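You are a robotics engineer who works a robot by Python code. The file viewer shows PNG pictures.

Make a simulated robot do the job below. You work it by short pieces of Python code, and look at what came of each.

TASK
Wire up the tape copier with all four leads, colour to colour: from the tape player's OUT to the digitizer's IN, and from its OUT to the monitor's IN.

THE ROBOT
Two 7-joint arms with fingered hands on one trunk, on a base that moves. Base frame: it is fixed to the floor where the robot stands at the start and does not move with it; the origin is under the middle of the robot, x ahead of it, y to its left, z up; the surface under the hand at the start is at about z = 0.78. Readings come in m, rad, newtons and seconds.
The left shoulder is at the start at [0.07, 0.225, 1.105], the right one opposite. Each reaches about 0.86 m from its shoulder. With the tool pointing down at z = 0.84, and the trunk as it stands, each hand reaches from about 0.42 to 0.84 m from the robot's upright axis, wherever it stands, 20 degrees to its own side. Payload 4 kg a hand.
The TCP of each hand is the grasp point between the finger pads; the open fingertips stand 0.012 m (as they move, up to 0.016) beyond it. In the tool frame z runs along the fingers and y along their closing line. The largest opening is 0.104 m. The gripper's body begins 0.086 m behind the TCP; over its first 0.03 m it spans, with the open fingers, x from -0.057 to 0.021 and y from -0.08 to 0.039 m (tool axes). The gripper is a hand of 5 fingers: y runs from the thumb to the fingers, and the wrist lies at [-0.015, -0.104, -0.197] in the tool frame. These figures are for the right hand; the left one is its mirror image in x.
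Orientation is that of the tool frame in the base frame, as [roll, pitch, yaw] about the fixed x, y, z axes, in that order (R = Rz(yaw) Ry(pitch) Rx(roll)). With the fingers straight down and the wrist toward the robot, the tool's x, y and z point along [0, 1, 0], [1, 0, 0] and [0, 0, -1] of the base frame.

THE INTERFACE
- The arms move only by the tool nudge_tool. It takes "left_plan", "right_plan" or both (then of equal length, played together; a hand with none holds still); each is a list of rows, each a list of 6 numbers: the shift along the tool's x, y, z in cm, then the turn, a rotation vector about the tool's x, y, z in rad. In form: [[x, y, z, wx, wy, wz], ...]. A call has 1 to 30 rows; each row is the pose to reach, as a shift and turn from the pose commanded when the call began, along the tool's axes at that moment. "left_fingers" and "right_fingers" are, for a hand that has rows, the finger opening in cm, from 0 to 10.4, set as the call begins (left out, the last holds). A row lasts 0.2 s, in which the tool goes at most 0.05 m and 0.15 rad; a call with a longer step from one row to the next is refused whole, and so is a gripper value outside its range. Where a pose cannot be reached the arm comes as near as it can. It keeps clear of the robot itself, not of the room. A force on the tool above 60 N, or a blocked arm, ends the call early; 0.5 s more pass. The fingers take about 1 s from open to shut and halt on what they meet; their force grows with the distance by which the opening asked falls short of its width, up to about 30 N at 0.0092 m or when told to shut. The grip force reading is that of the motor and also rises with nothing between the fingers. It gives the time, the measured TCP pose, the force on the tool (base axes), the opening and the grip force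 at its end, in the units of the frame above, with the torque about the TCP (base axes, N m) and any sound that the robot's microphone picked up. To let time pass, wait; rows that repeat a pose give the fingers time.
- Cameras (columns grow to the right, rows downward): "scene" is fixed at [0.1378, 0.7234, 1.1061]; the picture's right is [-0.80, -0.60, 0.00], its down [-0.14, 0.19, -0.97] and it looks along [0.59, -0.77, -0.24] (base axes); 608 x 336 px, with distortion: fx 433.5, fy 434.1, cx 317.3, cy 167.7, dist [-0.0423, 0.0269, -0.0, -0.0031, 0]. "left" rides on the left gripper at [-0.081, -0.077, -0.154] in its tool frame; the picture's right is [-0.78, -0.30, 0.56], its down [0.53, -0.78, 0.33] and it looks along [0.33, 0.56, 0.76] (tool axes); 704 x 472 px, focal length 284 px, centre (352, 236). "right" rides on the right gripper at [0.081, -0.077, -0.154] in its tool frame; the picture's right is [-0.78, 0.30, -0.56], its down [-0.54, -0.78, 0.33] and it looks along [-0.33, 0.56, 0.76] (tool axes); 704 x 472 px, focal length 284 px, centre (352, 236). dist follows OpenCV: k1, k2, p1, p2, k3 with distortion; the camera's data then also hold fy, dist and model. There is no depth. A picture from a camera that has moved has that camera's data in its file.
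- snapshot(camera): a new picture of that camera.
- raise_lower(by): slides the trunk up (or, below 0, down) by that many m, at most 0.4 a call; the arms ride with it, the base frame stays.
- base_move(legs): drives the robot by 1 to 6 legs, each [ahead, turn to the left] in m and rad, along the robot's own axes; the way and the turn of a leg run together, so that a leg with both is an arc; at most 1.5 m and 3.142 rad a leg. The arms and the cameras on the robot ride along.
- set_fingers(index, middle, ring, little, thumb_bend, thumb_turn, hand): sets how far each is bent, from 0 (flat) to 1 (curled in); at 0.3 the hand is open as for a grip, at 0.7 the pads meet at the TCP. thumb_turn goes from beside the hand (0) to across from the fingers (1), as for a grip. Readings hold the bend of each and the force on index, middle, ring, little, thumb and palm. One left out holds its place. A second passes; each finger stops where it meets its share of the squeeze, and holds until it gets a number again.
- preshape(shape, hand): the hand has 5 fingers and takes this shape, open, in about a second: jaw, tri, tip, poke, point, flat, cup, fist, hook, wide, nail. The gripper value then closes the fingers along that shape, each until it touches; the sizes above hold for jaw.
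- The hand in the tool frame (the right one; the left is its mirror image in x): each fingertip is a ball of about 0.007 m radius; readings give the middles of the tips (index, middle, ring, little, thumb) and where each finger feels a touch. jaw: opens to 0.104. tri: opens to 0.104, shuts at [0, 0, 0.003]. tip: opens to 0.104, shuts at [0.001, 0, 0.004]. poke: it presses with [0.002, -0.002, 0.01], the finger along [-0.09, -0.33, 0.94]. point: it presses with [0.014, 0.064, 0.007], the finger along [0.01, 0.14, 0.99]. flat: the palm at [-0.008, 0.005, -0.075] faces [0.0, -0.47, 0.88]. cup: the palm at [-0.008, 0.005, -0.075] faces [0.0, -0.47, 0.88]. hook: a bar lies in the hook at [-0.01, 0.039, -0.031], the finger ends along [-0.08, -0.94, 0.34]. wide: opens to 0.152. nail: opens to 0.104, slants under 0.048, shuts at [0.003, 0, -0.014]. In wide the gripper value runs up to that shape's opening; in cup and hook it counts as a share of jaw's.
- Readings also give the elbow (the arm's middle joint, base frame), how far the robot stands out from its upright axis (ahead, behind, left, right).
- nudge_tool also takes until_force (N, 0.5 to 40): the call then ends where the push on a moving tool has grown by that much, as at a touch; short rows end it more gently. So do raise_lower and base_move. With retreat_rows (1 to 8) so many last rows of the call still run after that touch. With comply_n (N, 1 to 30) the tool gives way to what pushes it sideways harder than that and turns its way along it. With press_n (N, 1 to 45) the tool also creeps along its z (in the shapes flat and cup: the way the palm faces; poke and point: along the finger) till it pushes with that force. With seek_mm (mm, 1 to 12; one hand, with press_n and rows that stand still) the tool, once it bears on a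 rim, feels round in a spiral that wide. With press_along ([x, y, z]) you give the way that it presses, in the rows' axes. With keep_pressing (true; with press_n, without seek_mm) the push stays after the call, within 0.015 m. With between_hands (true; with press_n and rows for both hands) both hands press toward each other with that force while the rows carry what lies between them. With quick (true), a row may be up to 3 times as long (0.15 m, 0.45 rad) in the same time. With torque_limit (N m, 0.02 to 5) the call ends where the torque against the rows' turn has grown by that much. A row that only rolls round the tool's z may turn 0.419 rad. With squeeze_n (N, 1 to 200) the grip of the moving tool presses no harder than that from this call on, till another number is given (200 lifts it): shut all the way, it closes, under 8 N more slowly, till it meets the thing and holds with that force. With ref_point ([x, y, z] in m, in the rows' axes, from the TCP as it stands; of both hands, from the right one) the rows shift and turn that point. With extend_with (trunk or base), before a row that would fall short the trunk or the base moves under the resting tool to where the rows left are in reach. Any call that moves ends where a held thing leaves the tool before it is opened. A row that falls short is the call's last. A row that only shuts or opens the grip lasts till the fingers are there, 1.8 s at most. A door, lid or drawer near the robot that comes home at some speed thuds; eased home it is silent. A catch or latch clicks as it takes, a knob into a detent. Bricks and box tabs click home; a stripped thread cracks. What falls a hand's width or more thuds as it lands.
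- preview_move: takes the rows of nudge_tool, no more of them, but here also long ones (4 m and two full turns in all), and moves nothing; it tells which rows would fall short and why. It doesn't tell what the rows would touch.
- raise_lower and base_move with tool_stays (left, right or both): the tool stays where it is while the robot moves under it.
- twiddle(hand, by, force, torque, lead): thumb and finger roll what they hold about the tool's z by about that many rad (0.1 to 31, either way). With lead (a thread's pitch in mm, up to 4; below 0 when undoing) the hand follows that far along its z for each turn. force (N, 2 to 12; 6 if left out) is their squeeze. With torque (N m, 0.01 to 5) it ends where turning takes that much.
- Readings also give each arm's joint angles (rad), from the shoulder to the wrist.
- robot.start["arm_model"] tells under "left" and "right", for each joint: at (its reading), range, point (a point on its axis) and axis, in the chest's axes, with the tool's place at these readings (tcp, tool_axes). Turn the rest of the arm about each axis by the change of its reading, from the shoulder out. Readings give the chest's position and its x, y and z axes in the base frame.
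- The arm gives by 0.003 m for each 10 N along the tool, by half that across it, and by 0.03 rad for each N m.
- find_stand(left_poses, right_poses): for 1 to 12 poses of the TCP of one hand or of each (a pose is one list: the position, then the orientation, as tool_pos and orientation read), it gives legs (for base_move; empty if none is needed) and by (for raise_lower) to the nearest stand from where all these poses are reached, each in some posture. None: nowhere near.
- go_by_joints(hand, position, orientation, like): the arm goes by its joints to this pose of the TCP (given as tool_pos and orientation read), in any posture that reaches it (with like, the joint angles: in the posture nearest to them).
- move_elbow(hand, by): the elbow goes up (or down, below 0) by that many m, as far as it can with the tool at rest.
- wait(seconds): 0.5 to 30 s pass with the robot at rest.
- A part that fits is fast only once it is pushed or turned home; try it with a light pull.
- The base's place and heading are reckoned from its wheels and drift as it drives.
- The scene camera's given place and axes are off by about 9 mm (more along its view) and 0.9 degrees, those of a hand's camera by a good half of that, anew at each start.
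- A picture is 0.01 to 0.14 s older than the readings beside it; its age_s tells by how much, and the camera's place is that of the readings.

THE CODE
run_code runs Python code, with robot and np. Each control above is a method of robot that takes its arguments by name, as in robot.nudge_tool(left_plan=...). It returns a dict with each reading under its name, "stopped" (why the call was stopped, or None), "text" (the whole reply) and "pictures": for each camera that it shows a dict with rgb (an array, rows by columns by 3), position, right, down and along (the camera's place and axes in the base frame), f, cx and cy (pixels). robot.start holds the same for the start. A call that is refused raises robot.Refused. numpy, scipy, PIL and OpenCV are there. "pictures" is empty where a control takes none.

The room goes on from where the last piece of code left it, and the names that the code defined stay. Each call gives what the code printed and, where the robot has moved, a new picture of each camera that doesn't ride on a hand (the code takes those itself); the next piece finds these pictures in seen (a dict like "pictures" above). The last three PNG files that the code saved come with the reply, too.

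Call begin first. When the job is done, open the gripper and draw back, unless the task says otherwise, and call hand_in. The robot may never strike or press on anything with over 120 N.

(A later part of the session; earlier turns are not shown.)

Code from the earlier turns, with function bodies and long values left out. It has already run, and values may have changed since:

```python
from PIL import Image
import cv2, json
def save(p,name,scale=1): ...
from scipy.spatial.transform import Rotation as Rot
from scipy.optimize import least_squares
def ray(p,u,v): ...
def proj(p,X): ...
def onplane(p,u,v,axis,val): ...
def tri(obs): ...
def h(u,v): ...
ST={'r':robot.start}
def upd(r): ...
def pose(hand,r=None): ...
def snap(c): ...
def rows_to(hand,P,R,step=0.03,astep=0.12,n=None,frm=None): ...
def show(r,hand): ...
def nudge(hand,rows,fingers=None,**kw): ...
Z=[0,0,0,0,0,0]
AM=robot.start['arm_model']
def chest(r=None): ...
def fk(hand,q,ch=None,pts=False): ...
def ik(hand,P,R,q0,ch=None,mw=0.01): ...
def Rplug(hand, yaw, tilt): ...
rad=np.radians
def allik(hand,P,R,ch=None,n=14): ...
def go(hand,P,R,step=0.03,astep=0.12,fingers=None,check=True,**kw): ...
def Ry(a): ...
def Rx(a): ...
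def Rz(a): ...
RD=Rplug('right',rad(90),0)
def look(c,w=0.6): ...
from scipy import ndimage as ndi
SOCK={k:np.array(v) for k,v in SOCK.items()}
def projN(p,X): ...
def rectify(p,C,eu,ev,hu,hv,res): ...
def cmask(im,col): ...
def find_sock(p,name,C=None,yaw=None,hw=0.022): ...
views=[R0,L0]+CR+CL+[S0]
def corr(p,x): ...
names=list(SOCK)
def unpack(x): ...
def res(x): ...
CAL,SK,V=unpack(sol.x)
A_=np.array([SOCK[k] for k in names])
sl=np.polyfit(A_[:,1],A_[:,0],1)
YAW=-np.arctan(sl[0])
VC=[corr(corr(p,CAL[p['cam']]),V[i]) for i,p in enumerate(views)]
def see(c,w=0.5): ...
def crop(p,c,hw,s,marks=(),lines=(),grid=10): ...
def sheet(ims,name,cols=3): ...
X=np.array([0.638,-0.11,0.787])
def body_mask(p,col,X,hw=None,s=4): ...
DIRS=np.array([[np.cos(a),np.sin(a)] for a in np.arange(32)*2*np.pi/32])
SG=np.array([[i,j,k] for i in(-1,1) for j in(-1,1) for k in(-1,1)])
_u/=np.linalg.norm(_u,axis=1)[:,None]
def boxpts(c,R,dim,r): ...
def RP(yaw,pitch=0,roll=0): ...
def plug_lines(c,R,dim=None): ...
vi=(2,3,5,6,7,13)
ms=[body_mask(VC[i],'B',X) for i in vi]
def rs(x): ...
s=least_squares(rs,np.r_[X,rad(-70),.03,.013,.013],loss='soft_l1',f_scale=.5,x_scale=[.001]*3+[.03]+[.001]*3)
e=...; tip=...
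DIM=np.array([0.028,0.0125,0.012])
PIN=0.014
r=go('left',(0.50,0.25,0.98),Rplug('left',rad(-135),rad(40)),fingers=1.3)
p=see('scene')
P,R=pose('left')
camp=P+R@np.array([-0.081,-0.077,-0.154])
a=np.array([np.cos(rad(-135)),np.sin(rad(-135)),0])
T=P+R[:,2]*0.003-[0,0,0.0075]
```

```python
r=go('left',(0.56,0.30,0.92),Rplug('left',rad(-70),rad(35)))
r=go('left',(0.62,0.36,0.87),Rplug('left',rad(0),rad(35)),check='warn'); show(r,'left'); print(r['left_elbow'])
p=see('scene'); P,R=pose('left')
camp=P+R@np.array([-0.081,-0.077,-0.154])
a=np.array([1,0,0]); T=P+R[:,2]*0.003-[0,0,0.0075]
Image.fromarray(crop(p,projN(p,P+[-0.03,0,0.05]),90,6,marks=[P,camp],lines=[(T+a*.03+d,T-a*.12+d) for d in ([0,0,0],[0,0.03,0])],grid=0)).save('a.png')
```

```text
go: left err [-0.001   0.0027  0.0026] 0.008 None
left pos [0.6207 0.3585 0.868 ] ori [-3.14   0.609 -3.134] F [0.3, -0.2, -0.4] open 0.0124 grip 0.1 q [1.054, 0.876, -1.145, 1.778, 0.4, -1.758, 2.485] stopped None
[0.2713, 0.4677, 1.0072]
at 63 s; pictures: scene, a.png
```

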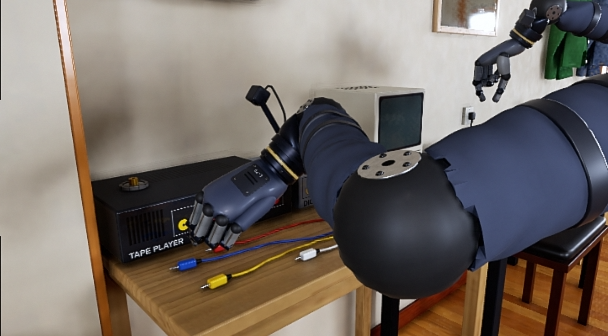

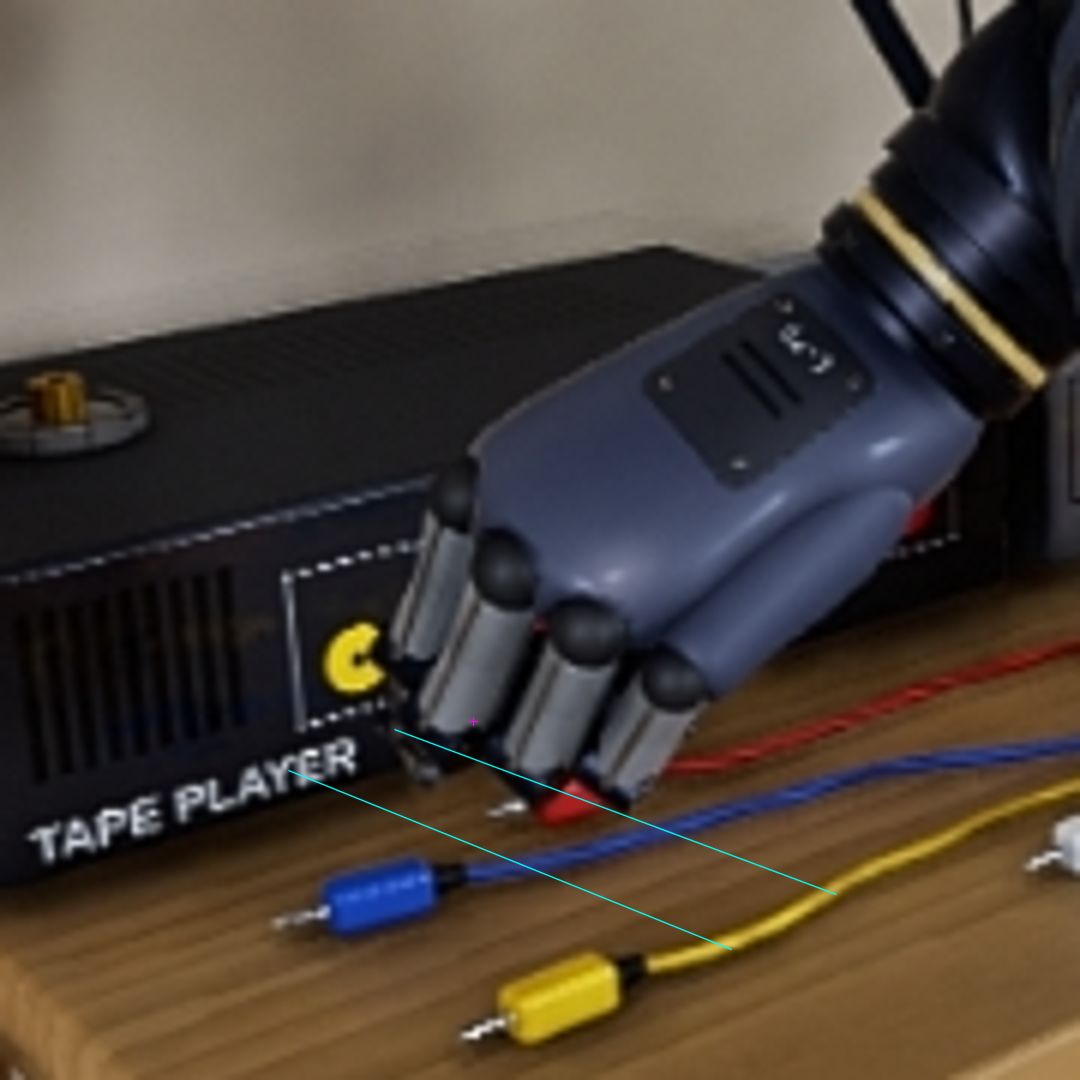

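```python
r=go('left',(0.58,0.25,0.93),Rplug('left',rad(-90),rad(10)))
ZP=0.788
def fit_plug(vs,col,X,yaw,z=ZP,name=None):
    X=np.array([X[0],X[1],z]); ms=[body_mask(p,col,X) for p in vs]
    def rs(x):
        P=boxpts(np.r_[x[:2],z],RP(x[2]),DIM,0.002)
        return np.concatenate([(projN(p,P)@DIRS.T).max(0)-(m@DIRS.T).max(0) for p,m in zip(vs,ms)])
    s=least_squares(rs,np.r_[X[:2],yaw],loss='soft_l1',f_scale=.5,x_scale=[.001,.001,.03])
    c=np.r_[s.x[:2],z]
    if name: sheet([crop(p,projN(p,c),45,6,lines=plug_lines(c,RP(s.x[2]))) for p in vs],name,min(3,len(vs)))
    return c,s.x[2],float(np.std(s.fun))
PL={}
for k,vs,col,X,y in [('blue2',(5,13),'B',(.642,-.111),-75),('red2',(7,13),'R',(.582,-.195),-95),('yel2',(7,13),'Y',(.55,-.128),-100),('wh2',(0,7),'W',(.456,-.277),-105),('red1',(1,11),'R',(.715,.24),75),('blue1',(1,11),'B',(.705,.318),80),('yel1',(9,11),'Y',(.622,.325),80),('wh1',(1,9),'W',(.57,.173),60)]:
    c,yw,e=fit_plug([VC[i] for i in vs],col,X,rad(y)); PL[k]=(c,yw); print(k,c,round(np.degrees(yw),1),round(e,2),'to face',round((SOCK['dgY']-c)@[np.cos(YAW),np.sin(YAW),0],3))
AX=np.array([np.cos(YAW),np.sin(YAW),0])
def margin(hand,q):
    rg=np.array(AM[hand]['range']); return np.minimum(q-rg[:,0],rg[:,1]-q).min()
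def test(hand,poses,bx,by,hd,z=1.105):
    ch=(np.array([bx,by,z]),Rz(hd)); q=np.array(robot.start[hand+'_joint angles']); out=[]
    for n,P,R in poses:
        q1,e=ik(hand,P,R,q,ch); out.append(f'{n}:'+('X' if e>0.01 else f'{margin(hand,q1):.2f}/q2={q1[1]:.2f}/q4={q1[3]:.1f}'))
    print(hand,bx,by,hd,*out)
lp=[(k,PL[k][0],Rplug('left',PL[k][1],rad(30))) for k in('blue2','red2','wh2')]+[(k,SOCK[k]-AX*.015,Rplug('left',YAW,rad(35))) for k in('dgY','dgB','moB')]
rp=[(k,PL[k][0],Rplug('right',PL[k][1],rad(30))) for k in('blue1','yel1','wh1')]+[(k,SOCK[k]-AX*.015,Rplug('right',YAW,rad(35))) for k in('tpY','dgB','moB')]
for b in [(0,0,0),(0.06,0,-20),(0.06,0,-35),(0.04,-0.2,-10),(0.0,-0.3,-10)]: test('left',lp,*b)
for b in [(0.06,0,20),(0.08,0,35),(0.12,0.2,0),(0.12,0.3,-10),(0.12,0.3,0)]: test('right',rp,*b)
```

```text
blue2 [ 0.6416 -0.1114  0.788 ] -74.8 0.38 to face 0.063
red2 [ 0.5845 -0.1927  0.788 ] -98.0 0.44 to face 0.105
yel2 [ 0.5531 -0.1289  0.788 ] -99.5 0.3 to face 0.147
wh2 [ 0.4636 -0.2733  0.788 ] -102.8 0.59 to face 0.209
red1 [0.7174 0.2511 0.788 ] 73.5 1.93 to face 0.052
blue1 [0.7081 0.3292 0.788 ] 72.5 0.93 to face 0.074
yel1 [0.6264 0.337  0.788 ] 76.5 2.3 to face 0.156
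wh1 [0.5741 0.1847 0.788 ] 77.3 0.68 to face 0.181
left 0 0 0 blue2:0.50/q2=0.10/q4=1.3 red2:0.42/q2=0.02/q4=1.3 wh2:0.28/q2=-0.12/q4=1.4 dgY:0.21/q2=-0.19/q4=0.8 dgB:X moB:X
left 0.06 0 -20 blue2:0.58/q2=0.43/q4=1.9 red2:0.67/q2=0.45/q4=1.8 wh2:0.60/q2=0.20/q4=1.9 dgY:0.20/q2=-0.15/q4=1.6 dgB:0.06/q2=-0.28/q4=1.1 moB:X
left 0.06 0 -35 blue2:0.41/q2=0.46/q4=2.1 red2:0.45/q2=0.71/q4=2.1 wh2:0.41/q2=0.34/q4=2.1 dgY:0.25/q2=-0.12/q4=1.9 dgB:0.11/q2=-0.24/q4=1.5 moB:0.03/q2=-0.30/q4=1.0
left 0.04 -0.2 -10 blue2:0.58/q2=0.81/q4=1.9 red2:0.55/q2=0.79/q4=2.0 wh2:0.30/q2=0.62/q4=2.2 dgY:0.38/q2=0.02/q4=1.7 dgB:0.21/q2=-0.14/q4=1.6 moB:0.09/q2=-0.26/q4=1.3
left 0.0 -0.3 -10 blue2:0.74/q2=0.99/q4=1.8 red2:0.67/q2=0.99/q4=1.8 wh2:0.30/q2=0.93/q4=2.2 dgY:0.53/q2=0.15/q4=1.6 dgB:0.34/q2=-0.01/q4=1.6 moB:0.22/q2=-0.14/q4=1.5
right 0.06 0 20 blue1:0.30/q2=-0.10/q4=0.9 yel1:0.34/q2=-0.06/q4=1.2 wh1:0.23/q2=0.36/q4=1.9 tpY:0.05/q2=-0.35/q4=0.2 dgB:0.25/q2=0.73/q4=1.8 moB:0.20/q2=1.16/q4=2.0
right 0.08 0 35 blue1:0.42/q2=0.32/q4=1.3 yel1:0.39/q2=0.28/q4=1.6 wh1:0.15/q2=0.67/q4=2.1 tpY:0.20/q2=0.20/q4=1.1 dgB:0.08/q2=1.22/q4=2.1 moB:0.27/q2=2.04/q4=2.2
right 0.12 0.2 0 blue1:0.31/q2=0.08/q4=1.5 yel1:0.23/q2=0.10/q4=1.7 wh1:0.01/q2=0.63/q4=2.2 tpY:0.28/q2=-0.08/q4=1.2 dgB:0.35/q2=0.87/q4=1.9 moB:0.29/q2=1.22/q4=1.9
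right 0.12 0.3 -10 blue1:0.28/q2=0.16/q4=1.5 yel1:0.17/q2=0.23/q4=1.8 wh1:0.12/q2=0.75/q4=2.2 tpY:0.35/q2=-0.03/q4=1.3 dgB:0.41/q2=0.83/q4=1.7 moB:0.32/q2=1.06/q4=1.6
right 0.12 0.3 0 blue1:0.22/q2=0.40/q4=1.7 yel1:0.12/q2=0.44/q4=2.0 wh1:0.05/q2=0.91/q4=2.3 tpY:0.35/q2=0.19/q4=1.5 dgB:0.33/q2=1.13/q4=1.8 moB:0.27/q2=1.35/q4=1.7
at 66 s; pictures: scene
```

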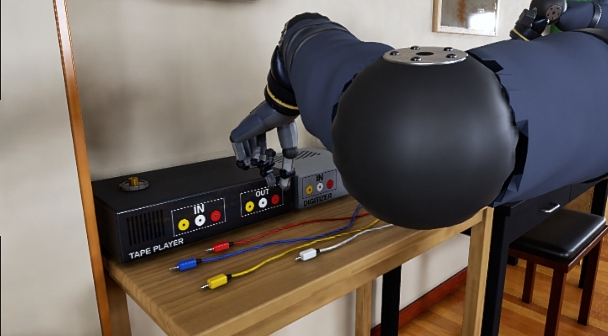

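```python
s=VC[-1]
for nm,(u,v,z) in {'table front right':(505,190,0.782),'stool near corner':(562,258,0.47),'stool far':(604,222,0.47),'kbd table corner':(507,205,0.76)}.items(): print(nm,onplane(s,u,v,2,z))
print('table front left',onplane(VC[1],370,398,2,0.782),'back-left',onplane(VC[1],349,265,2,0.782))
print('table FR',onplane(VC[0],276,460,2,0.782))
r=go('left',(0.48,0.36,1.05),Rplug('left',rad(-90),rad(0)))
r=go('left',(0.48,0.36,1.05),Rx(35)@Rplug('left',rad(-30),rad(20)),check='warn')
p=see('left'); save(p,'a.png',1.5); print(projN(p,np.array([0.1378,0.7234,1.1061])), p['along'])
save(see('right'),'b.png',1.5)
```

```text
table front right [ 0.3989 -0.3997  0.782 ]
stool near corner [ 0.2908 -0.7903  0.47  ]
stool far [ 0.2066 -1.2421  0.47  ]
kbd table corner [ 0.3794 -0.3498  0.76  ]
table front left [0.554  0.4375 0.782 ] back-left [0.7912 0.3941 0.782 ]
table FR [ 0.4037 -0.4206  0.782 ]
  go: left err [-0.0022  0.0024 -0.0023] 0.006 None
  go: left err [ 0.0016 -0.0046  0.002 ] 0.004 None
[ 65.9881 373.1996] [ 0.2267  0.8924 -0.3902]
at 71 s; pictures: scene, a.png, b.png
```

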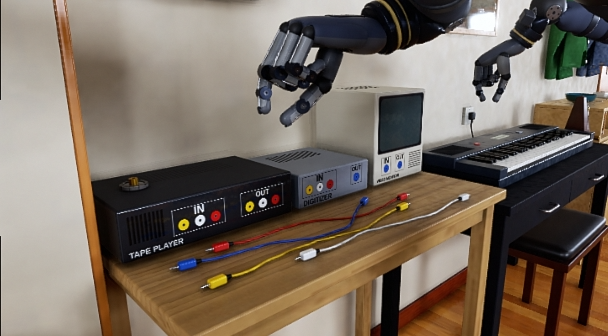

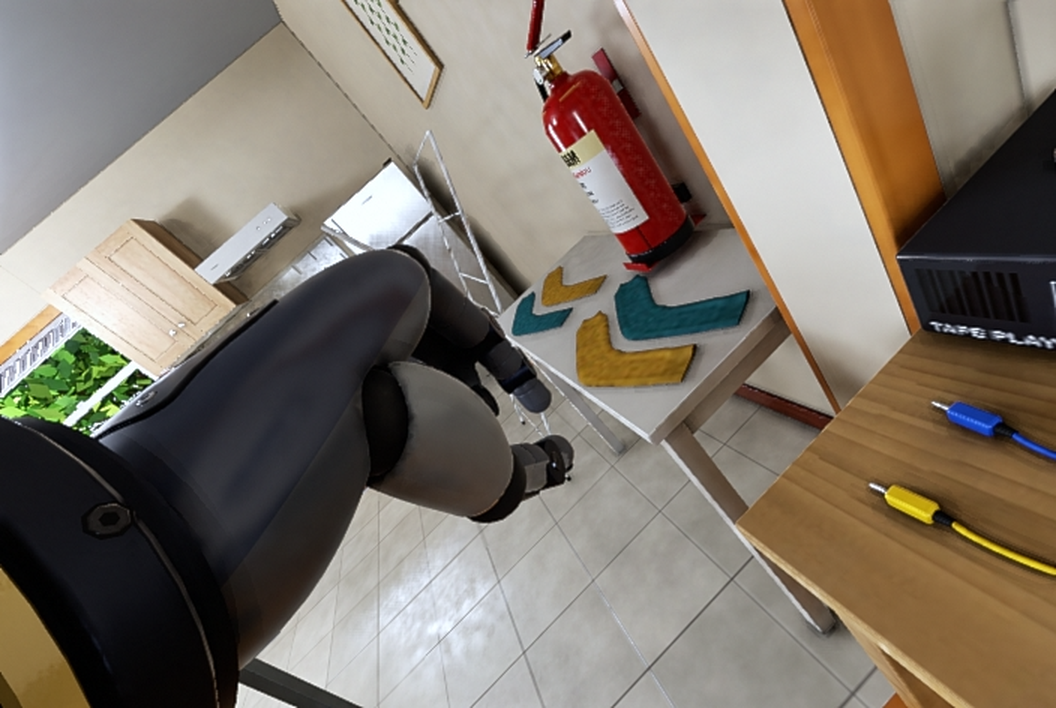

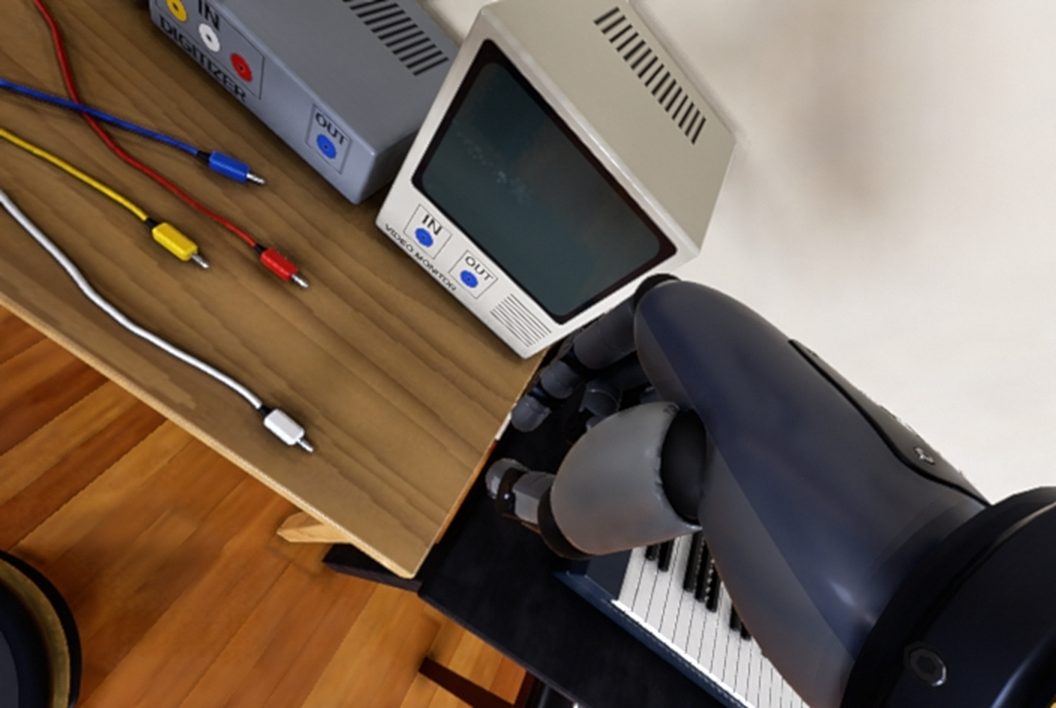

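```python
r=go('left',(0.44,0.40,1.05),Rz(35)@Rplug('left',rad(-30),rad(0)),check='warn')
p=see('left'); save(p,'a.png',1.5); print(projN(p,np.array([[0.1378,0.7234,1.1061],[0.1378,0.7234,0]])), p['along'])
show(ST['r'],'left')
```

```text
[[122.7299 154.9781]
 [413.0915 292.0585]] [-0.3837  0.5206 -0.7627]
left pos [0.4383 0.3991 1.0502] ori [ 3.14   0.002 -3.05 ] F [0.6, -0.2, -0.1] open 0.0124 grip 0.1 q [2.47, 1.011, -2.241, 1.943, 1.569, -2.021, 2.332] stopped None
at 74 s; pictures: scene, a.png
```

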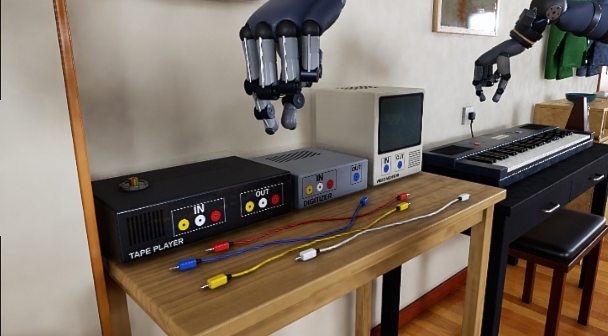

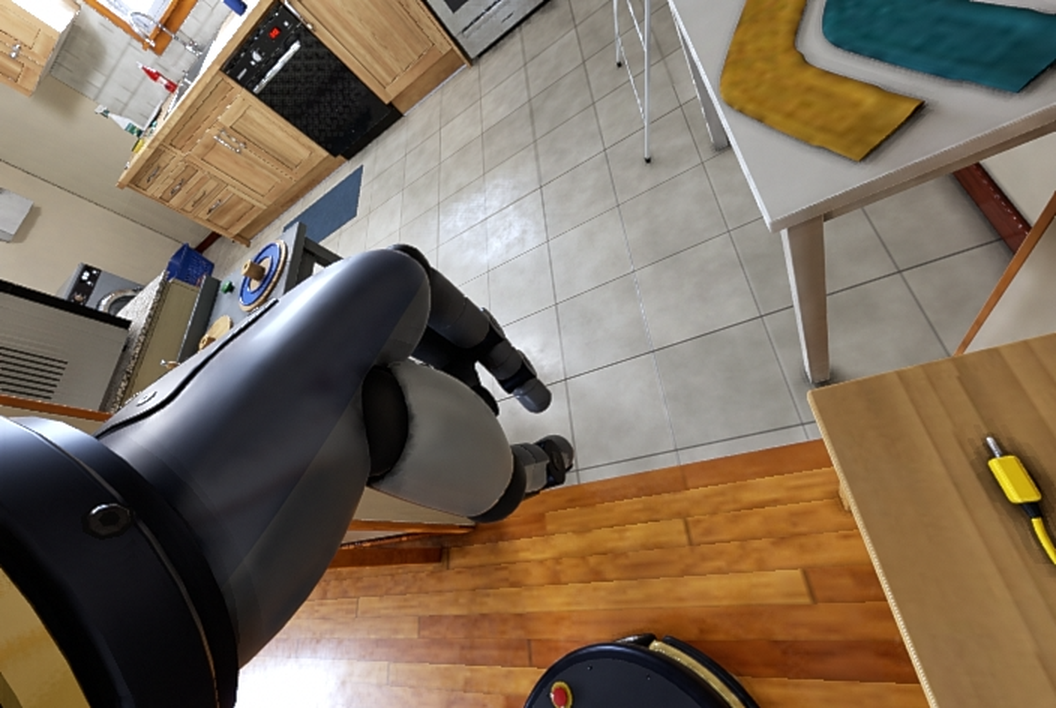

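```python
for nm,(u,v,z) in {'jamb':(470,531,0),'skirting':(442,562,0),'skirting2':(335,570,0),'threshold':(820,440,0),'table corner':(809,393,0.782),'base edge a':(540,682,0.25),'base edge b':(650,635,0.25),'base edge c':(755,700,0.25),'other table':(772,232,0.75)}.items(): print(nm,onplane(p,u/1.5,v/1.5,2,z))
r=go('left',(0.50,0.25,1.0),RD); show(r,'left'); print(r['left_elbow'],r['stands out'])
```

```text
jamb [-0.4721  0.6312  0.    ]
skirting [-0.6134  0.5683  0.    ]
skirting2 [-1.2046  0.684   0.    ]
threshold [0.5929 0.5328 0.    ]
table corner [0.5556 0.439  0.782 ]
base edge a [-0.1338  0.2194  0.25  ]
base edge b [0.141  0.2586 0.25  ]
base edge c [0.286  0.1404 0.25  ]
other table [0.6123 0.619  0.75  ]
left pos [0.5009 0.249  0.9991] ori [ 3.135 -0.002  1.567] F [-1.1, 0.0, 0.7] open 0.0124 grip 0.1 q [2.323, 1.072, -2.138, 2.147, 1.339, -1.145, 1.108] stopped None
[0.2039, 0.5081, 1.2139] [0.543, 0.27, 0.583, 0.621]
at 77 s; pictures: scene
```

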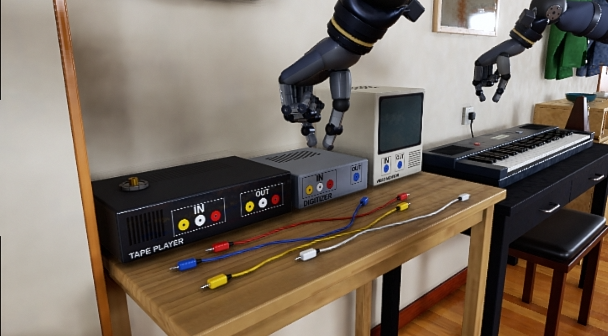

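```python
def goe(hand,P,R,**kw):
    return go(hand,P,R,**kw)
r=upd(robot.base_move(legs=[[0,float(rad(-18))]])); print(r['robot x, y, heading'],r['stopped'])
c,yw=PL['blue2']
r=go('left',c+[-0.03,0.02,0.11],Rplug('left',yw,rad(20)),fingers=2.6); show(r,'left'); print(r['left_elbow'])
def sockcheck(p,ks=None):
    out={}
    for k in ks or SOCK:
        b=find_sock(p,k)
        if b: out[k]=b[2]-SOCK[k]; print(k,'D %.1f'%(b[1]*1000),'offset mm (left,up)',round((b[2]-SOCK[k])@LAT*1000,1),round((b[2]-SOCK[k])[2]*1000,1))
    return out
LAT=np.array([-AX[1],AX[0],0])
p1=see('left'); sockcheck(p1)
r=go('left',c+[0,0,0.045],Rplug('left',yw,rad(30))); show(r,'left'); print(r['left_elbow'])
p2=see('left'); sockcheck(p2); save(p2,'b.png',1.5)
print(fit_plug([p1],'B',c,yw,name='a.png'),fit_plug([p2],'B',c,yw,name='c.png'))
```

```text
[0.0026, 0.0022, -0.313] None
left pos [ 0.6124 -0.0933  0.8978] ori [3.137 0.351 1.837] F [0.1, 0.4, -0.3] open 0.0252 grip 0.2 q [1.881, 0.511, -2.056, 1.815, 0.981, -1.148, 2.215] stopped None
[0.4526, 0.2461, 1.187]
dgR D 19.7 offset mm (left,up) 2.4 3.3
dgB D 20.3 offset mm (left,up) 2.9 4.3
moB D 19.2 offset mm (left,up) 4.5 5.5
  go: left err [-0.0052  0.0009 -0.0012] 0.009 None
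left pos [ 0.6364 -0.1105  0.8318] ori [-3.131  0.522  1.841] F [-0.8, 0.5, 0.0] open 0.0252 grip 0.0 q [1.672, 0.522, -2.058, 1.714, 0.688, -0.97, 2.398] stopped None
[0.4603, 0.2471, 1.1289]
tpY D 21.6 offset mm (left,up) 5.8 -0.3
tpW D 19.5 offset mm (left,up) 4.7 -0.1
tpR D 21.9 offset mm (left,up) 4.3 -0.1
dgB D 20.7 offset mm (left,up) 2.6 1.9
moB D 19.5 offset mm (left,up) 3.7 2.7
(array([ 0.6441, -0.109 ,  0.788 ]), np.float64(-1.3026806649191618), 0.40309673107161664) (array([ 0.644 , -0.1094,  0.788 ]), np.float64(-1.341809761853758), 1.036663280351036)
at 83 s; pictures: scene, b.png, a.png, c.png
```

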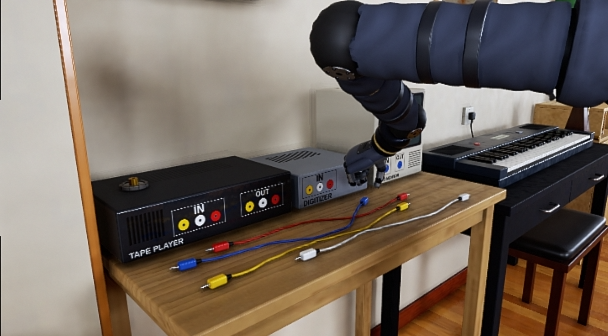

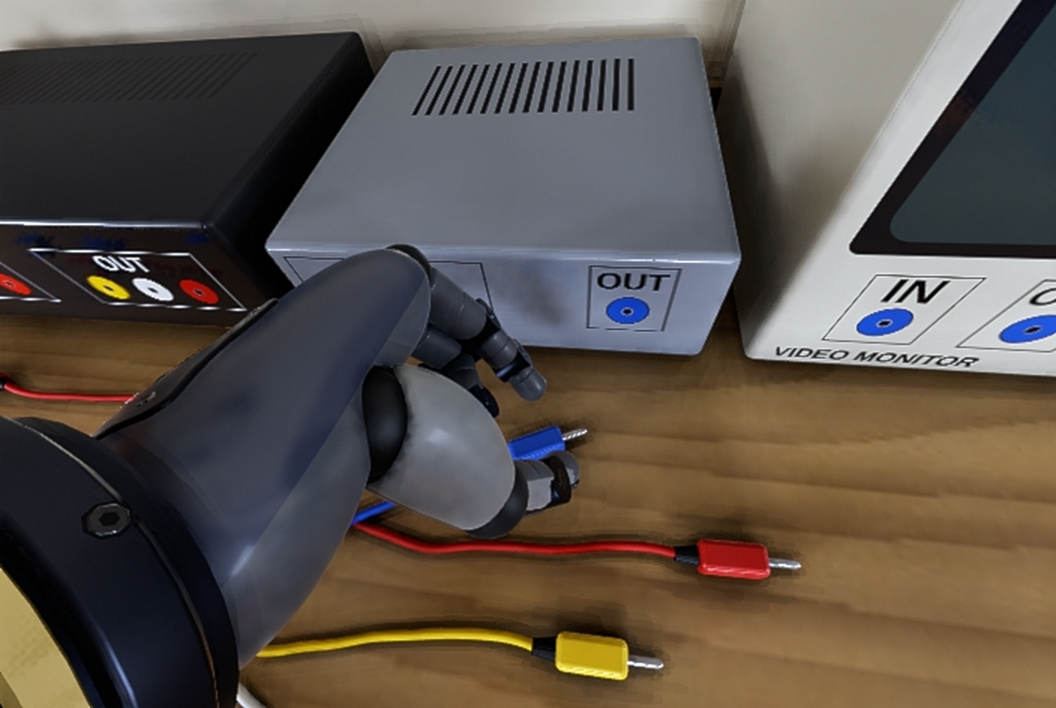

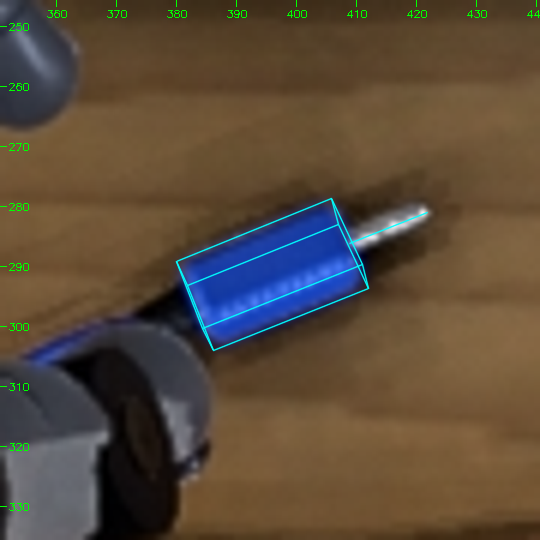

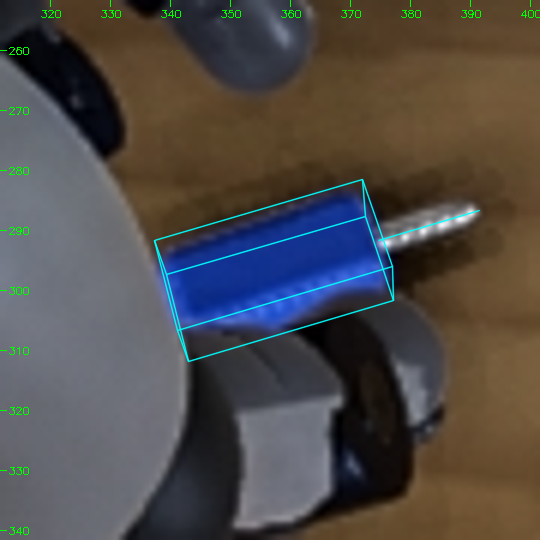

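```python
show(ST['r'],'left'); print(ST['r']['left_fingertips'],ST['r']['chest position'])
def tipsW(hand,r=None):
    r=r or ST['r']; P,R=pose(hand,r); return P+np.array(r[hand+'_fingertips'])@R.T
def circ(p,c,rad_):
    d=c-p['position']; d/=np.linalg.norm(d); u=np.cross(d,[0.3,0.2,1]); u/=np.linalg.norm(u); v=np.cross(d,u)
    pts=[c+rad_*(u*np.cos(t)+v*np.sin(t)) for t in np.linspace(0,2*np.pi,25)]
    return list(zip(pts[:-1],pts[1:]))
T=tipsW('left'); print(T[[0,4]])
Image.fromarray(crop(p2,projN(p2,T[[0,4]].mean(0)),50,9,lines=circ(p2,T[0],.007)+circ(p2,T[4],.007))).save('a.png')
```

```text
left pos [ 0.6368 -0.1106  0.8315] ori [-3.131  0.522  1.841] F [-0.1, -0.2, 0.8] open 0.0252 grip 0.0 q [1.672, 0.52, -2.058, 1.712, 0.688, -0.97, 2.398] stopped None
[[-0.0006, 0.02, 0.005], [0.009, -0.0032, -0.0476], [0.0252, -0.0071, -0.0546], [0.037, -0.0081, -0.0618], [0.0004, -0.0207, 0.0025]] [-0.0007, -0.0004, 1.1074]
[[ 0.6569 -0.1083  0.8273]
 [ 0.617  -0.1169  0.8293]]
at 83 s; pictures: a.png
```

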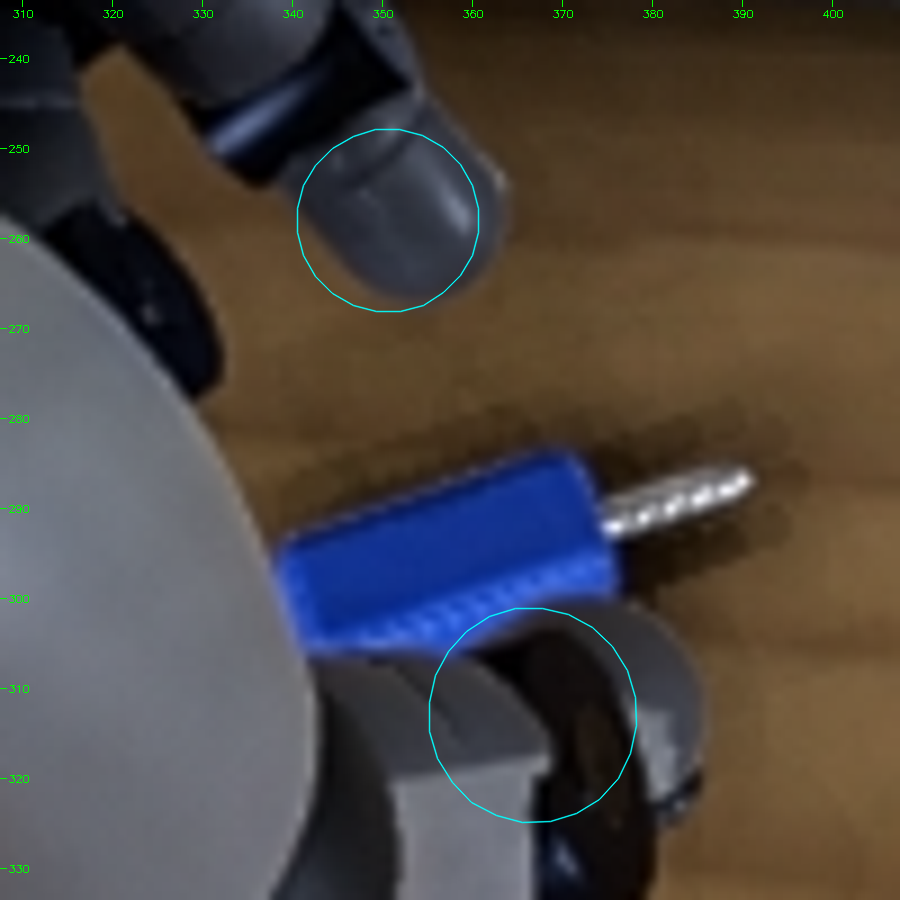

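```python
def fine(hand,P,R,n=2,tol=0.0012,**kw):
    P=np.array(P,float)
    for i in range(n):
        p,Rm=pose(hand)
        if np.linalg.norm(p-P)<tol and np.linalg.norm(Rot.from_matrix(Rm@R.T).as_rotvec())<0.012: break
        r=nudge(hand,rows_to(hand,P,R,0.015,0.08),**kw)
        if r['stopped']: print('stopped',r['stopped']); break
        upd(robot.wait(seconds=0.5))
    return pose(hand)[0]-P
def shift(hand,d,step=0.01,w=None,**kw):
    p,R=pose(hand); R2=R if w is None else Rot.from_rotvec(w).as_matrix()@R
    return nudge(hand,rows_to(hand,p+np.array(d,float),R2,step,0.08),**kw)
c,yw=np.array([0.6441,-0.1091,0.788]),-1.303
a=RP(yw)[:,0]; Rg=Rplug('left',yw,rad(30))
G=c-a*0.005
print(fine('left',G+[0,0,0.022],Rg))
p3=see('left',0); 
Image.fromarray(crop(p3,projN(p3,c),60,6,lines=plug_lines(c,RP(yw)))).save('a.png')
r=shift('left',[0,0,-0.026],step=0.002,until_force=2.5); print(r['text'])
p4=see('left'); show(ST['r'],'left'); print(tipsW('left')[[0,4]])
Image.fromarray(crop(p4,projN(p4,c),60,6,lines=plug_lines(c,RP(yw)))).save('b.png')
```

```text
[-0.0007  0.002  -0.0006]
clock: 88.3
left_tool_pos: [0.6435, -0.104, 0.7918]
left_orientation: [3.136, 0.524, 1.839]
left_contact_force: [-0.6, 0.5, -0.7]
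left_torque: [0.0, 0.0, -0.01]
left_opening: 0.025
left_finger_force: 0.0
left_shape: tip
left_bend: [0.6, 0.93, 0.95, 0.96, 0.6, 1.0]
left_finger forces: [0.0, 0.0, 0.1, 0.1, 0.3, 0.1]
left_fingertips: [[-0.0006, 0.02, 0.005], [0.009, -0.0032, -0.0476], [0.0252, -0.0071, -0.0546], [0.037, -0.0081, -0.0618], [0.0004, -0.0207, 0.0025]]
left_touch: [-, -, -, -, [0.0053, -0.0223, 0.0124]]
left_joint angles: [1.59, 0.517, -2.08, 1.665, 0.579, -0.937, 2.456]
left_elbow: [0.4597, 0.244, 1.105]
right_tool_pos: [0.3196, -0.4776, 1.0161]
right_orientation: [-3.141, -0.002, 1.259]
right_contact_force: [1.4, -0.9, 0.3]
right_torque: [0.03, -0.02, -0.01]
right_opening: 0.0158
right_finger_force: 0.0
right_shape: tip
right_bend: [0.64, 0.93, 0.95, 0.96, 0.64, 1.0]
right_finger forces: [0.0, 0.0, 0.1, 0.0, 0.0, 0.0]
right_fingertips: [[0.0008, 0.0135, 0.0045], [-0.0092, -0.0041, -0.0473], [-0.0244, -0.0066, -0.0552], [-0.0366, -0.0081, -0.0616], [0.0004, -0.016, 0.0029]]
right_joint angles: [2.396, 1.497, -2.051, 2.189, -1.738, 1.319, -2.429]
right_elbow: [-0.0676, -0.558, 1.1323]
left joints allow a turn about the tool's z of: [6.283, -2.269]
trunk travel left (down, up): [-0.604, 0.336]
robot x, y, heading: [0.0026, 0.0022, -0.313]
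stands out: [0.679, 0.27, 0.451, 0.622]
chest position: [-0.0006, -0.0011, 1.1067]
chest axes: [[0.9528, -0.3037, 0.0], [0.3037, 0.9528, 0.0001], [0.0, -0.0001, 1.0]]
stopped in row 11 (left hand): the force on the tool changed by as much as was asked; the commanded pose now lies on the row's line, as far along as the tool got
left pos [ 0.6436 -0.104   0.7918] ori [3.136 0.524 1.839] F [0.9, -0.9, 1.1] open 0.025 grip 0.1 q [1.59, 0.517, -2.08, 1.665, 0.579, -0.937, 2.456] stopped None
[[ 0.6637 -0.1016  0.7879]
 [ 0.6239 -0.1104  0.7893]]
at 89 s; pictures: scene, a.png, b.png
```

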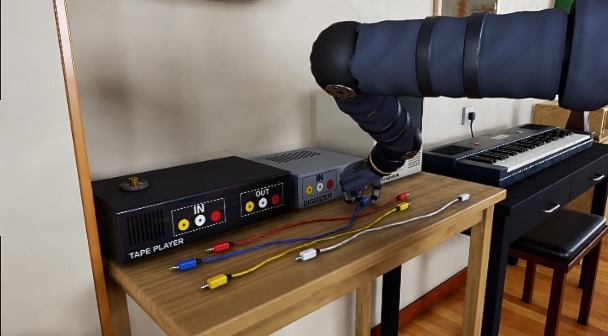

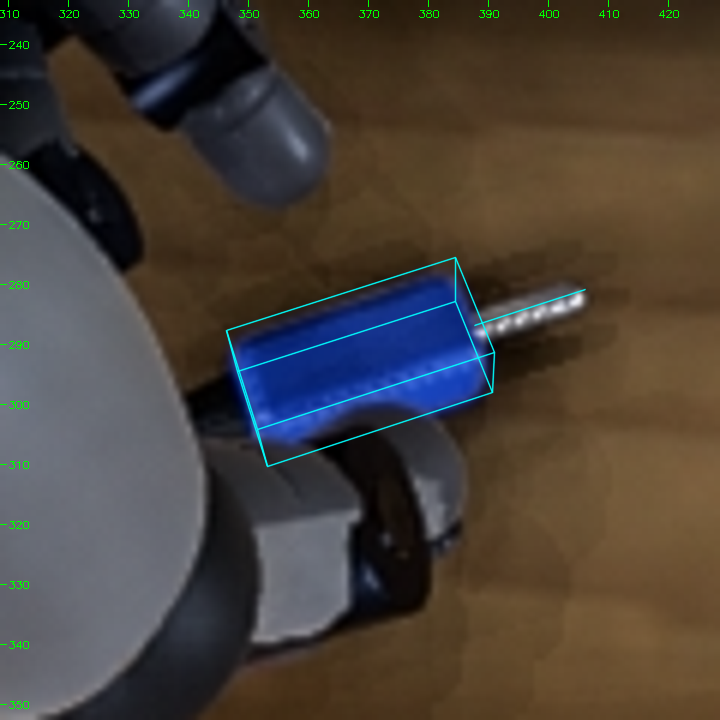

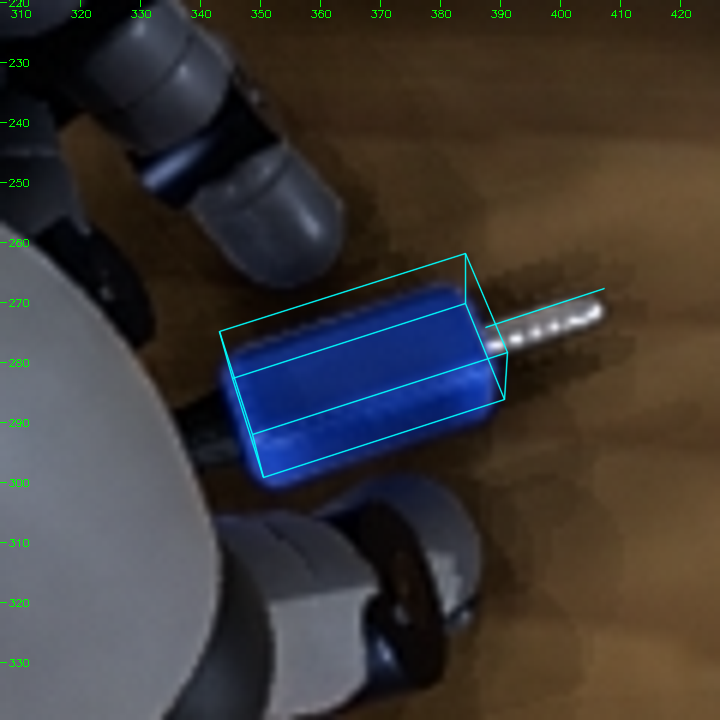

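```python
r=shift('left',[0,0,0.0005])
r=nudge('left',[Z]*5,fingers=0,squeeze_n=15)
def hs(r,hand): print('F',r.get(hand+'_mean force',r[hand+'_contact_force']),'open',r[hand+'_opening'],'grip',r[hand+'_finger_force'],'ff',r[hand+'_finger forces'],'tips',[r[hand+'_fingertips'][i] for i in(0,4)],'touch',r.get(hand+'_touch'),'stop',r['stopped'], [l for l in r['text'].split('\n') if 'sound' in l or 'hear' in l or 'click' in l])
hs(r,'left')
p5=see('left')
r=shift('left',[0,0,0.025],step=0.005); hs(r,'left')
p6=see('left')
sheet([crop(p,(365,280),60,6) for p in (p5,p6)],'a.png',2)
pS=see('scene',0); Image.fromarray(crop(pS,projN(pS,pose('left')[0]),40,10)).save('b.png')
```

```text
F [-0.01, -0.24, 0.02] open 0.0087 grip 15.3 ff [14.2, 0.0, 0.0, 0.0, 14.2, 0.0] tips [[-0.0031, 0.0112, 0.0035], [-0.0007, -0.0106, 0.003]] touch [[-0.0019, 0.0069, 0.0048], None, None, None, [0.0004, -0.0063, 0.0022]] stop None []
F [0.3, -0.2, -0.5] open 0.0088 grip 14.9 ff [14.3, 0.2, 0.0, 0.0, 14.3, 0.0] tips [[-0.0031, 0.0112, 0.0035], [-0.0004, -0.0109, 0.0023]] touch [[-0.0022, 0.0071, 0.0043], None, None, None, [-0.0018, -0.0056, 0.0028]] stop None []
at 94 s; pictures: scene, a.png, b.png
```

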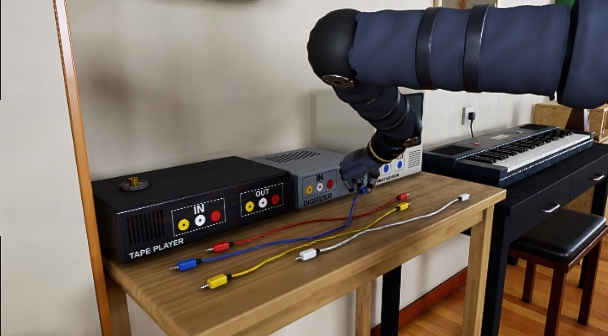

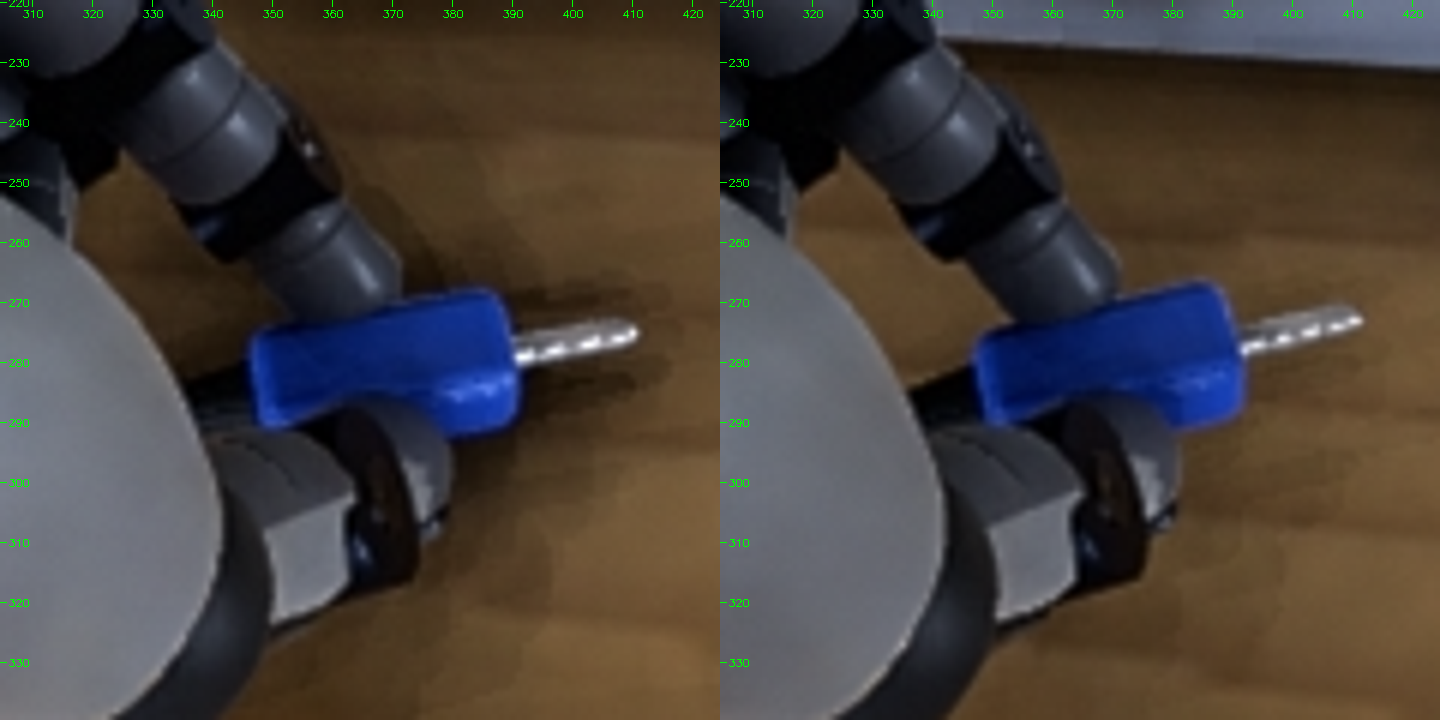

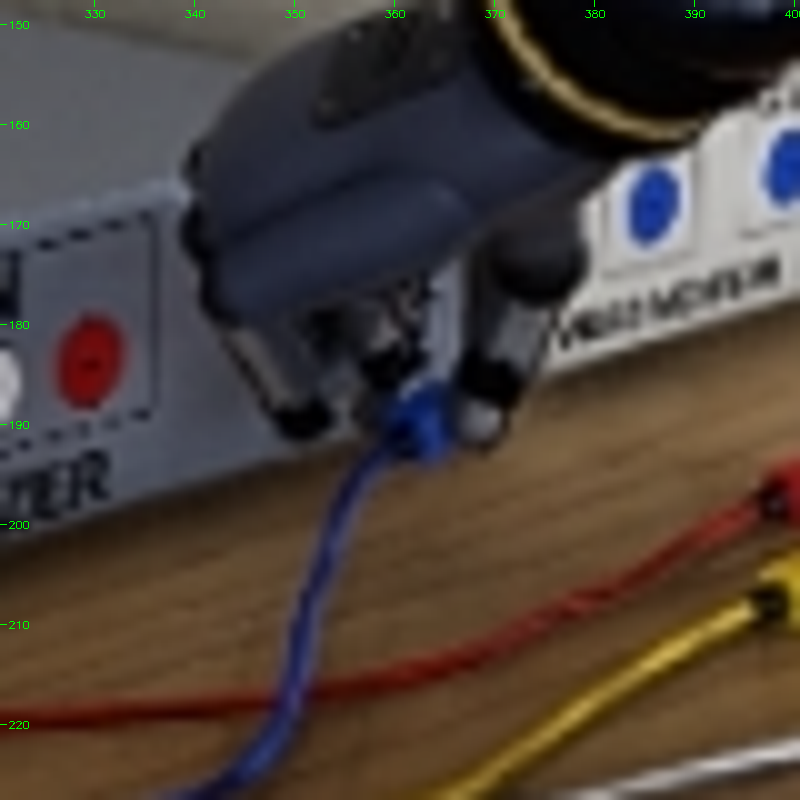

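```python
OFF=np.array([0.0025,0.0025,0])
def FP(name,out,left=0,z=None,off=None):
    P=SOCK[name]+(OFF if off is None else off)-AX*out+LAT*left
    if z is not None: P[2]=z
    return P
Rc=Rplug('left',rad(-78),rad(30))
r=go('left',FP('dgB',0.056,0,0.812),Rc,step=0.012); hs(r,'left')
r=go('left',FP('moB',0.056,0.02,0.812),Rc,step=0.012); hs(r,'left'); show(r,'left')
p=see('left'); save(p,'a.png',1.5)
```

```text
F [0.7, 0.2, 0.3] open 0.0075 grip 14.9 ff [14.1, 0.0, 0.0, 0.0, 14.1, 0.0] tips [[-0.0012, 0.0115, 0.0042], [-0.0035, -0.011, 0.003]] touch [[-0.0007, 0.0067, 0.0041], None, None, None, [-0.0018, -0.0063, 0.0031]] stop None []
  go: left err [0.0009 0.0005 0.0033] 0.002 None
F [-0.7, 0.2, 0.1] open 0.0074 grip 15.0 ff [13.6, 0.0, 0.1, 0.0, 13.6, 0.1] tips [[-0.0012, 0.0115, 0.0042], [-0.0014, -0.0113, 0.003]] touch [[-0.0012, 0.0066, 0.0043], None, None, None, [-0.0008, -0.0068, 0.0029]] stop None []
left pos [ 0.6271 -0.2459  0.8153] ori [3.14  0.525 1.778] F [-0.7, 0.2, 0.1] open 0.0074 grip 15.0 q [1.564, 0.154, -1.988, 1.353, 0.754, -0.967, 2.344] stopped None
at 98 s; pictures: scene, a.png
```

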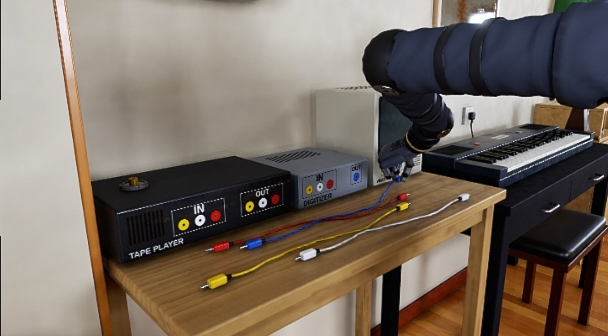

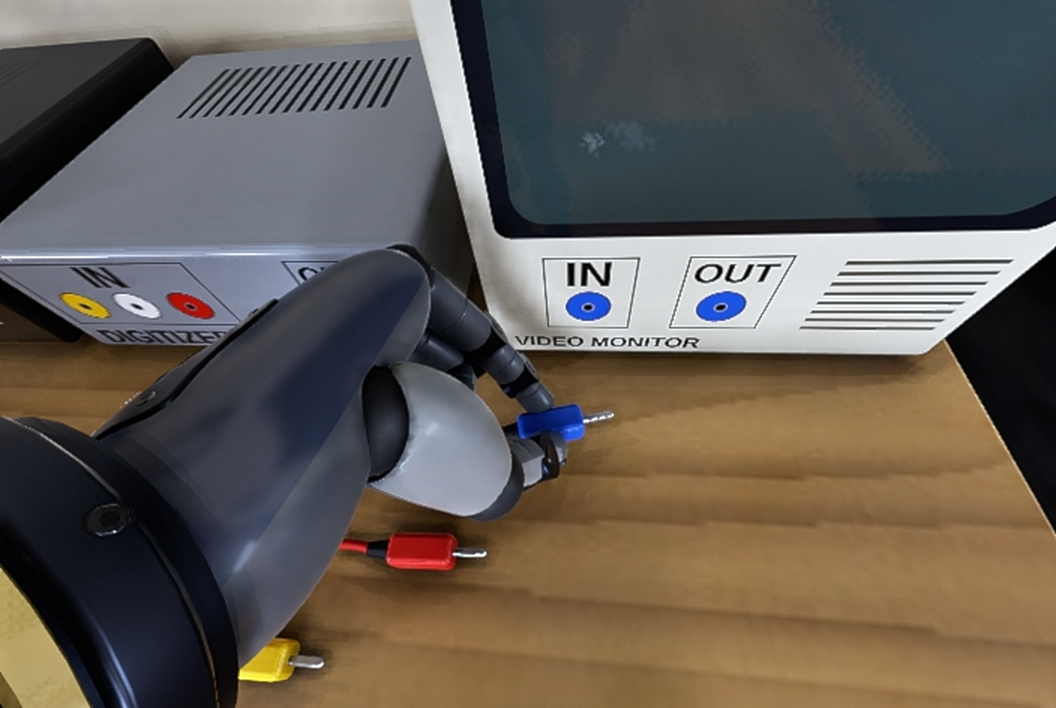

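```python
r=go('left',FP('moB',0.07,-0.012,0.803),Rplug('left',rad(-88),rad(30)),step=0.008); hs(r,'left')
r=shift('left',[0,0,-0.016],step=0.002,until_force=2.5); hs(r,'left'); show(r,'left')
r=nudge('left',[Z]*4,fingers=2.6); hs(r,'left')
r=shift('left',[0,0,0.03],step=0.008)
r=go('left',(0.57,-0.2,0.92),Rplug('left',rad(-88),rad(20)))
pa=see('left')
r=go('left',(0.58,0.12,0.93),Rplug('left',rad(-88),rad(10)))
pb=see('left')
def top(p,x0=0.40,x1=0.82,y0=-0.42,y1=0.42,res=0.0006,z=0.784):
    xs=np.arange(x1,x0,-res); ys=np.arange(y1,y0,-res)
    G=np.stack(np.broadcast_arrays(xs[:,None],ys[None,:],z),-1)
    uv=projN(p,G).astype(np.float32); uv[(G-p['position'])@p['along']<0.01]=-99
    im=cv2.remap(p['rgb'],uv[...,0],uv[...,1],cv2.INTER_CUBIC)
    for x in np.arange(np.ceil(x0*20)/20,x1,0.05):
        i=int((x1-x)/res); cv2.line(im,(0,i),(10,i),(0,255,0),1); cv2.putText(im,'%.2f'%x,(12,i+4),0,0.4,(0,255,0),1)
        for y in np.arange(np.ceil(y0*20)/20,y1,0.05): cv2.drawMarker(im,(int((y1-y)/res),i),(0,255,0),cv2.MARKER_CROSS,5,1)
    for y in np.arange(np.ceil(y0*20)/20,y1,0.05):
        j=int((y1-y)/res); cv2.putText(im,'%.2f'%y,(j-15,14),0,0.4,(0,255,0),1)
    return im
Image.fromarray(top(pa)).save('a.png');Image.fromarray(top(pb)).save('b.png');Image.fromarray(top(see('scene',0))).save('c.png')
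```

```text
go: left err [-0.0025 -0.001  -0.0027] 0.002 None
F [-0.2, -0.7, -0.5] open 0.008 grip 14.4 ff [13.4, 0.1, 0.0, 0.1, 13.4, 0.0] tips [[-0.0012, 0.0115, 0.0042], [0.001, -0.0104, 0.0025]] touch [[-0.0016, 0.0072, 0.0039], None, None, None, [0.0, -0.0057, 0.0037]] stop None []
F [-0.8, -0.7, 0.5] open 0.0084 grip 15.3 ff [13.3, 0.0, 0.0, 0.1, 13.6, 0.0] tips [[-0.0008, 0.0098, 0.004], [-0.0006, -0.0122, 0.003]] touch [[-0.0019, 0.0059, 0.0043], None, None, None, [-0.0013, -0.0076, 0.0026]] stop stopped in row 8 (left hand): the force on the tool changed by as much as was asked; the commanded pose now lies on the row's line, as far along as the tool got []
left pos [ 0.6058 -0.2772  0.7926] ori [-3.141  0.522  1.609] F [-0.8, -0.7, 0.5] open 0.0084 grip 15.3 q [1.527, 0.11, -2.005, 1.299, 0.735, -0.826, 2.244] stopped stopped in row 8 (left hand): the force on the tool changed by as much as was asked; the commanded pose now lies on the row's line, as far along as the tool got
F [-0.03, -0.21, 0.79] open 0.0272 grip 0.1 ff [0.0, 0.1, 0.0, 0.1, 0.3, 0.0] tips [[-0.0001, 0.0204, 0.0046], [-0.0003, -0.0205, 0.0032]] touch [None, None, None, None, [0.0061, -0.0222, 0.0112]] stop None []
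  go: left err [ 0.0013 -0.0026  0.0015] 0.009 None
at 110 s; pictures: scene, a.png, b.png, c.png
```

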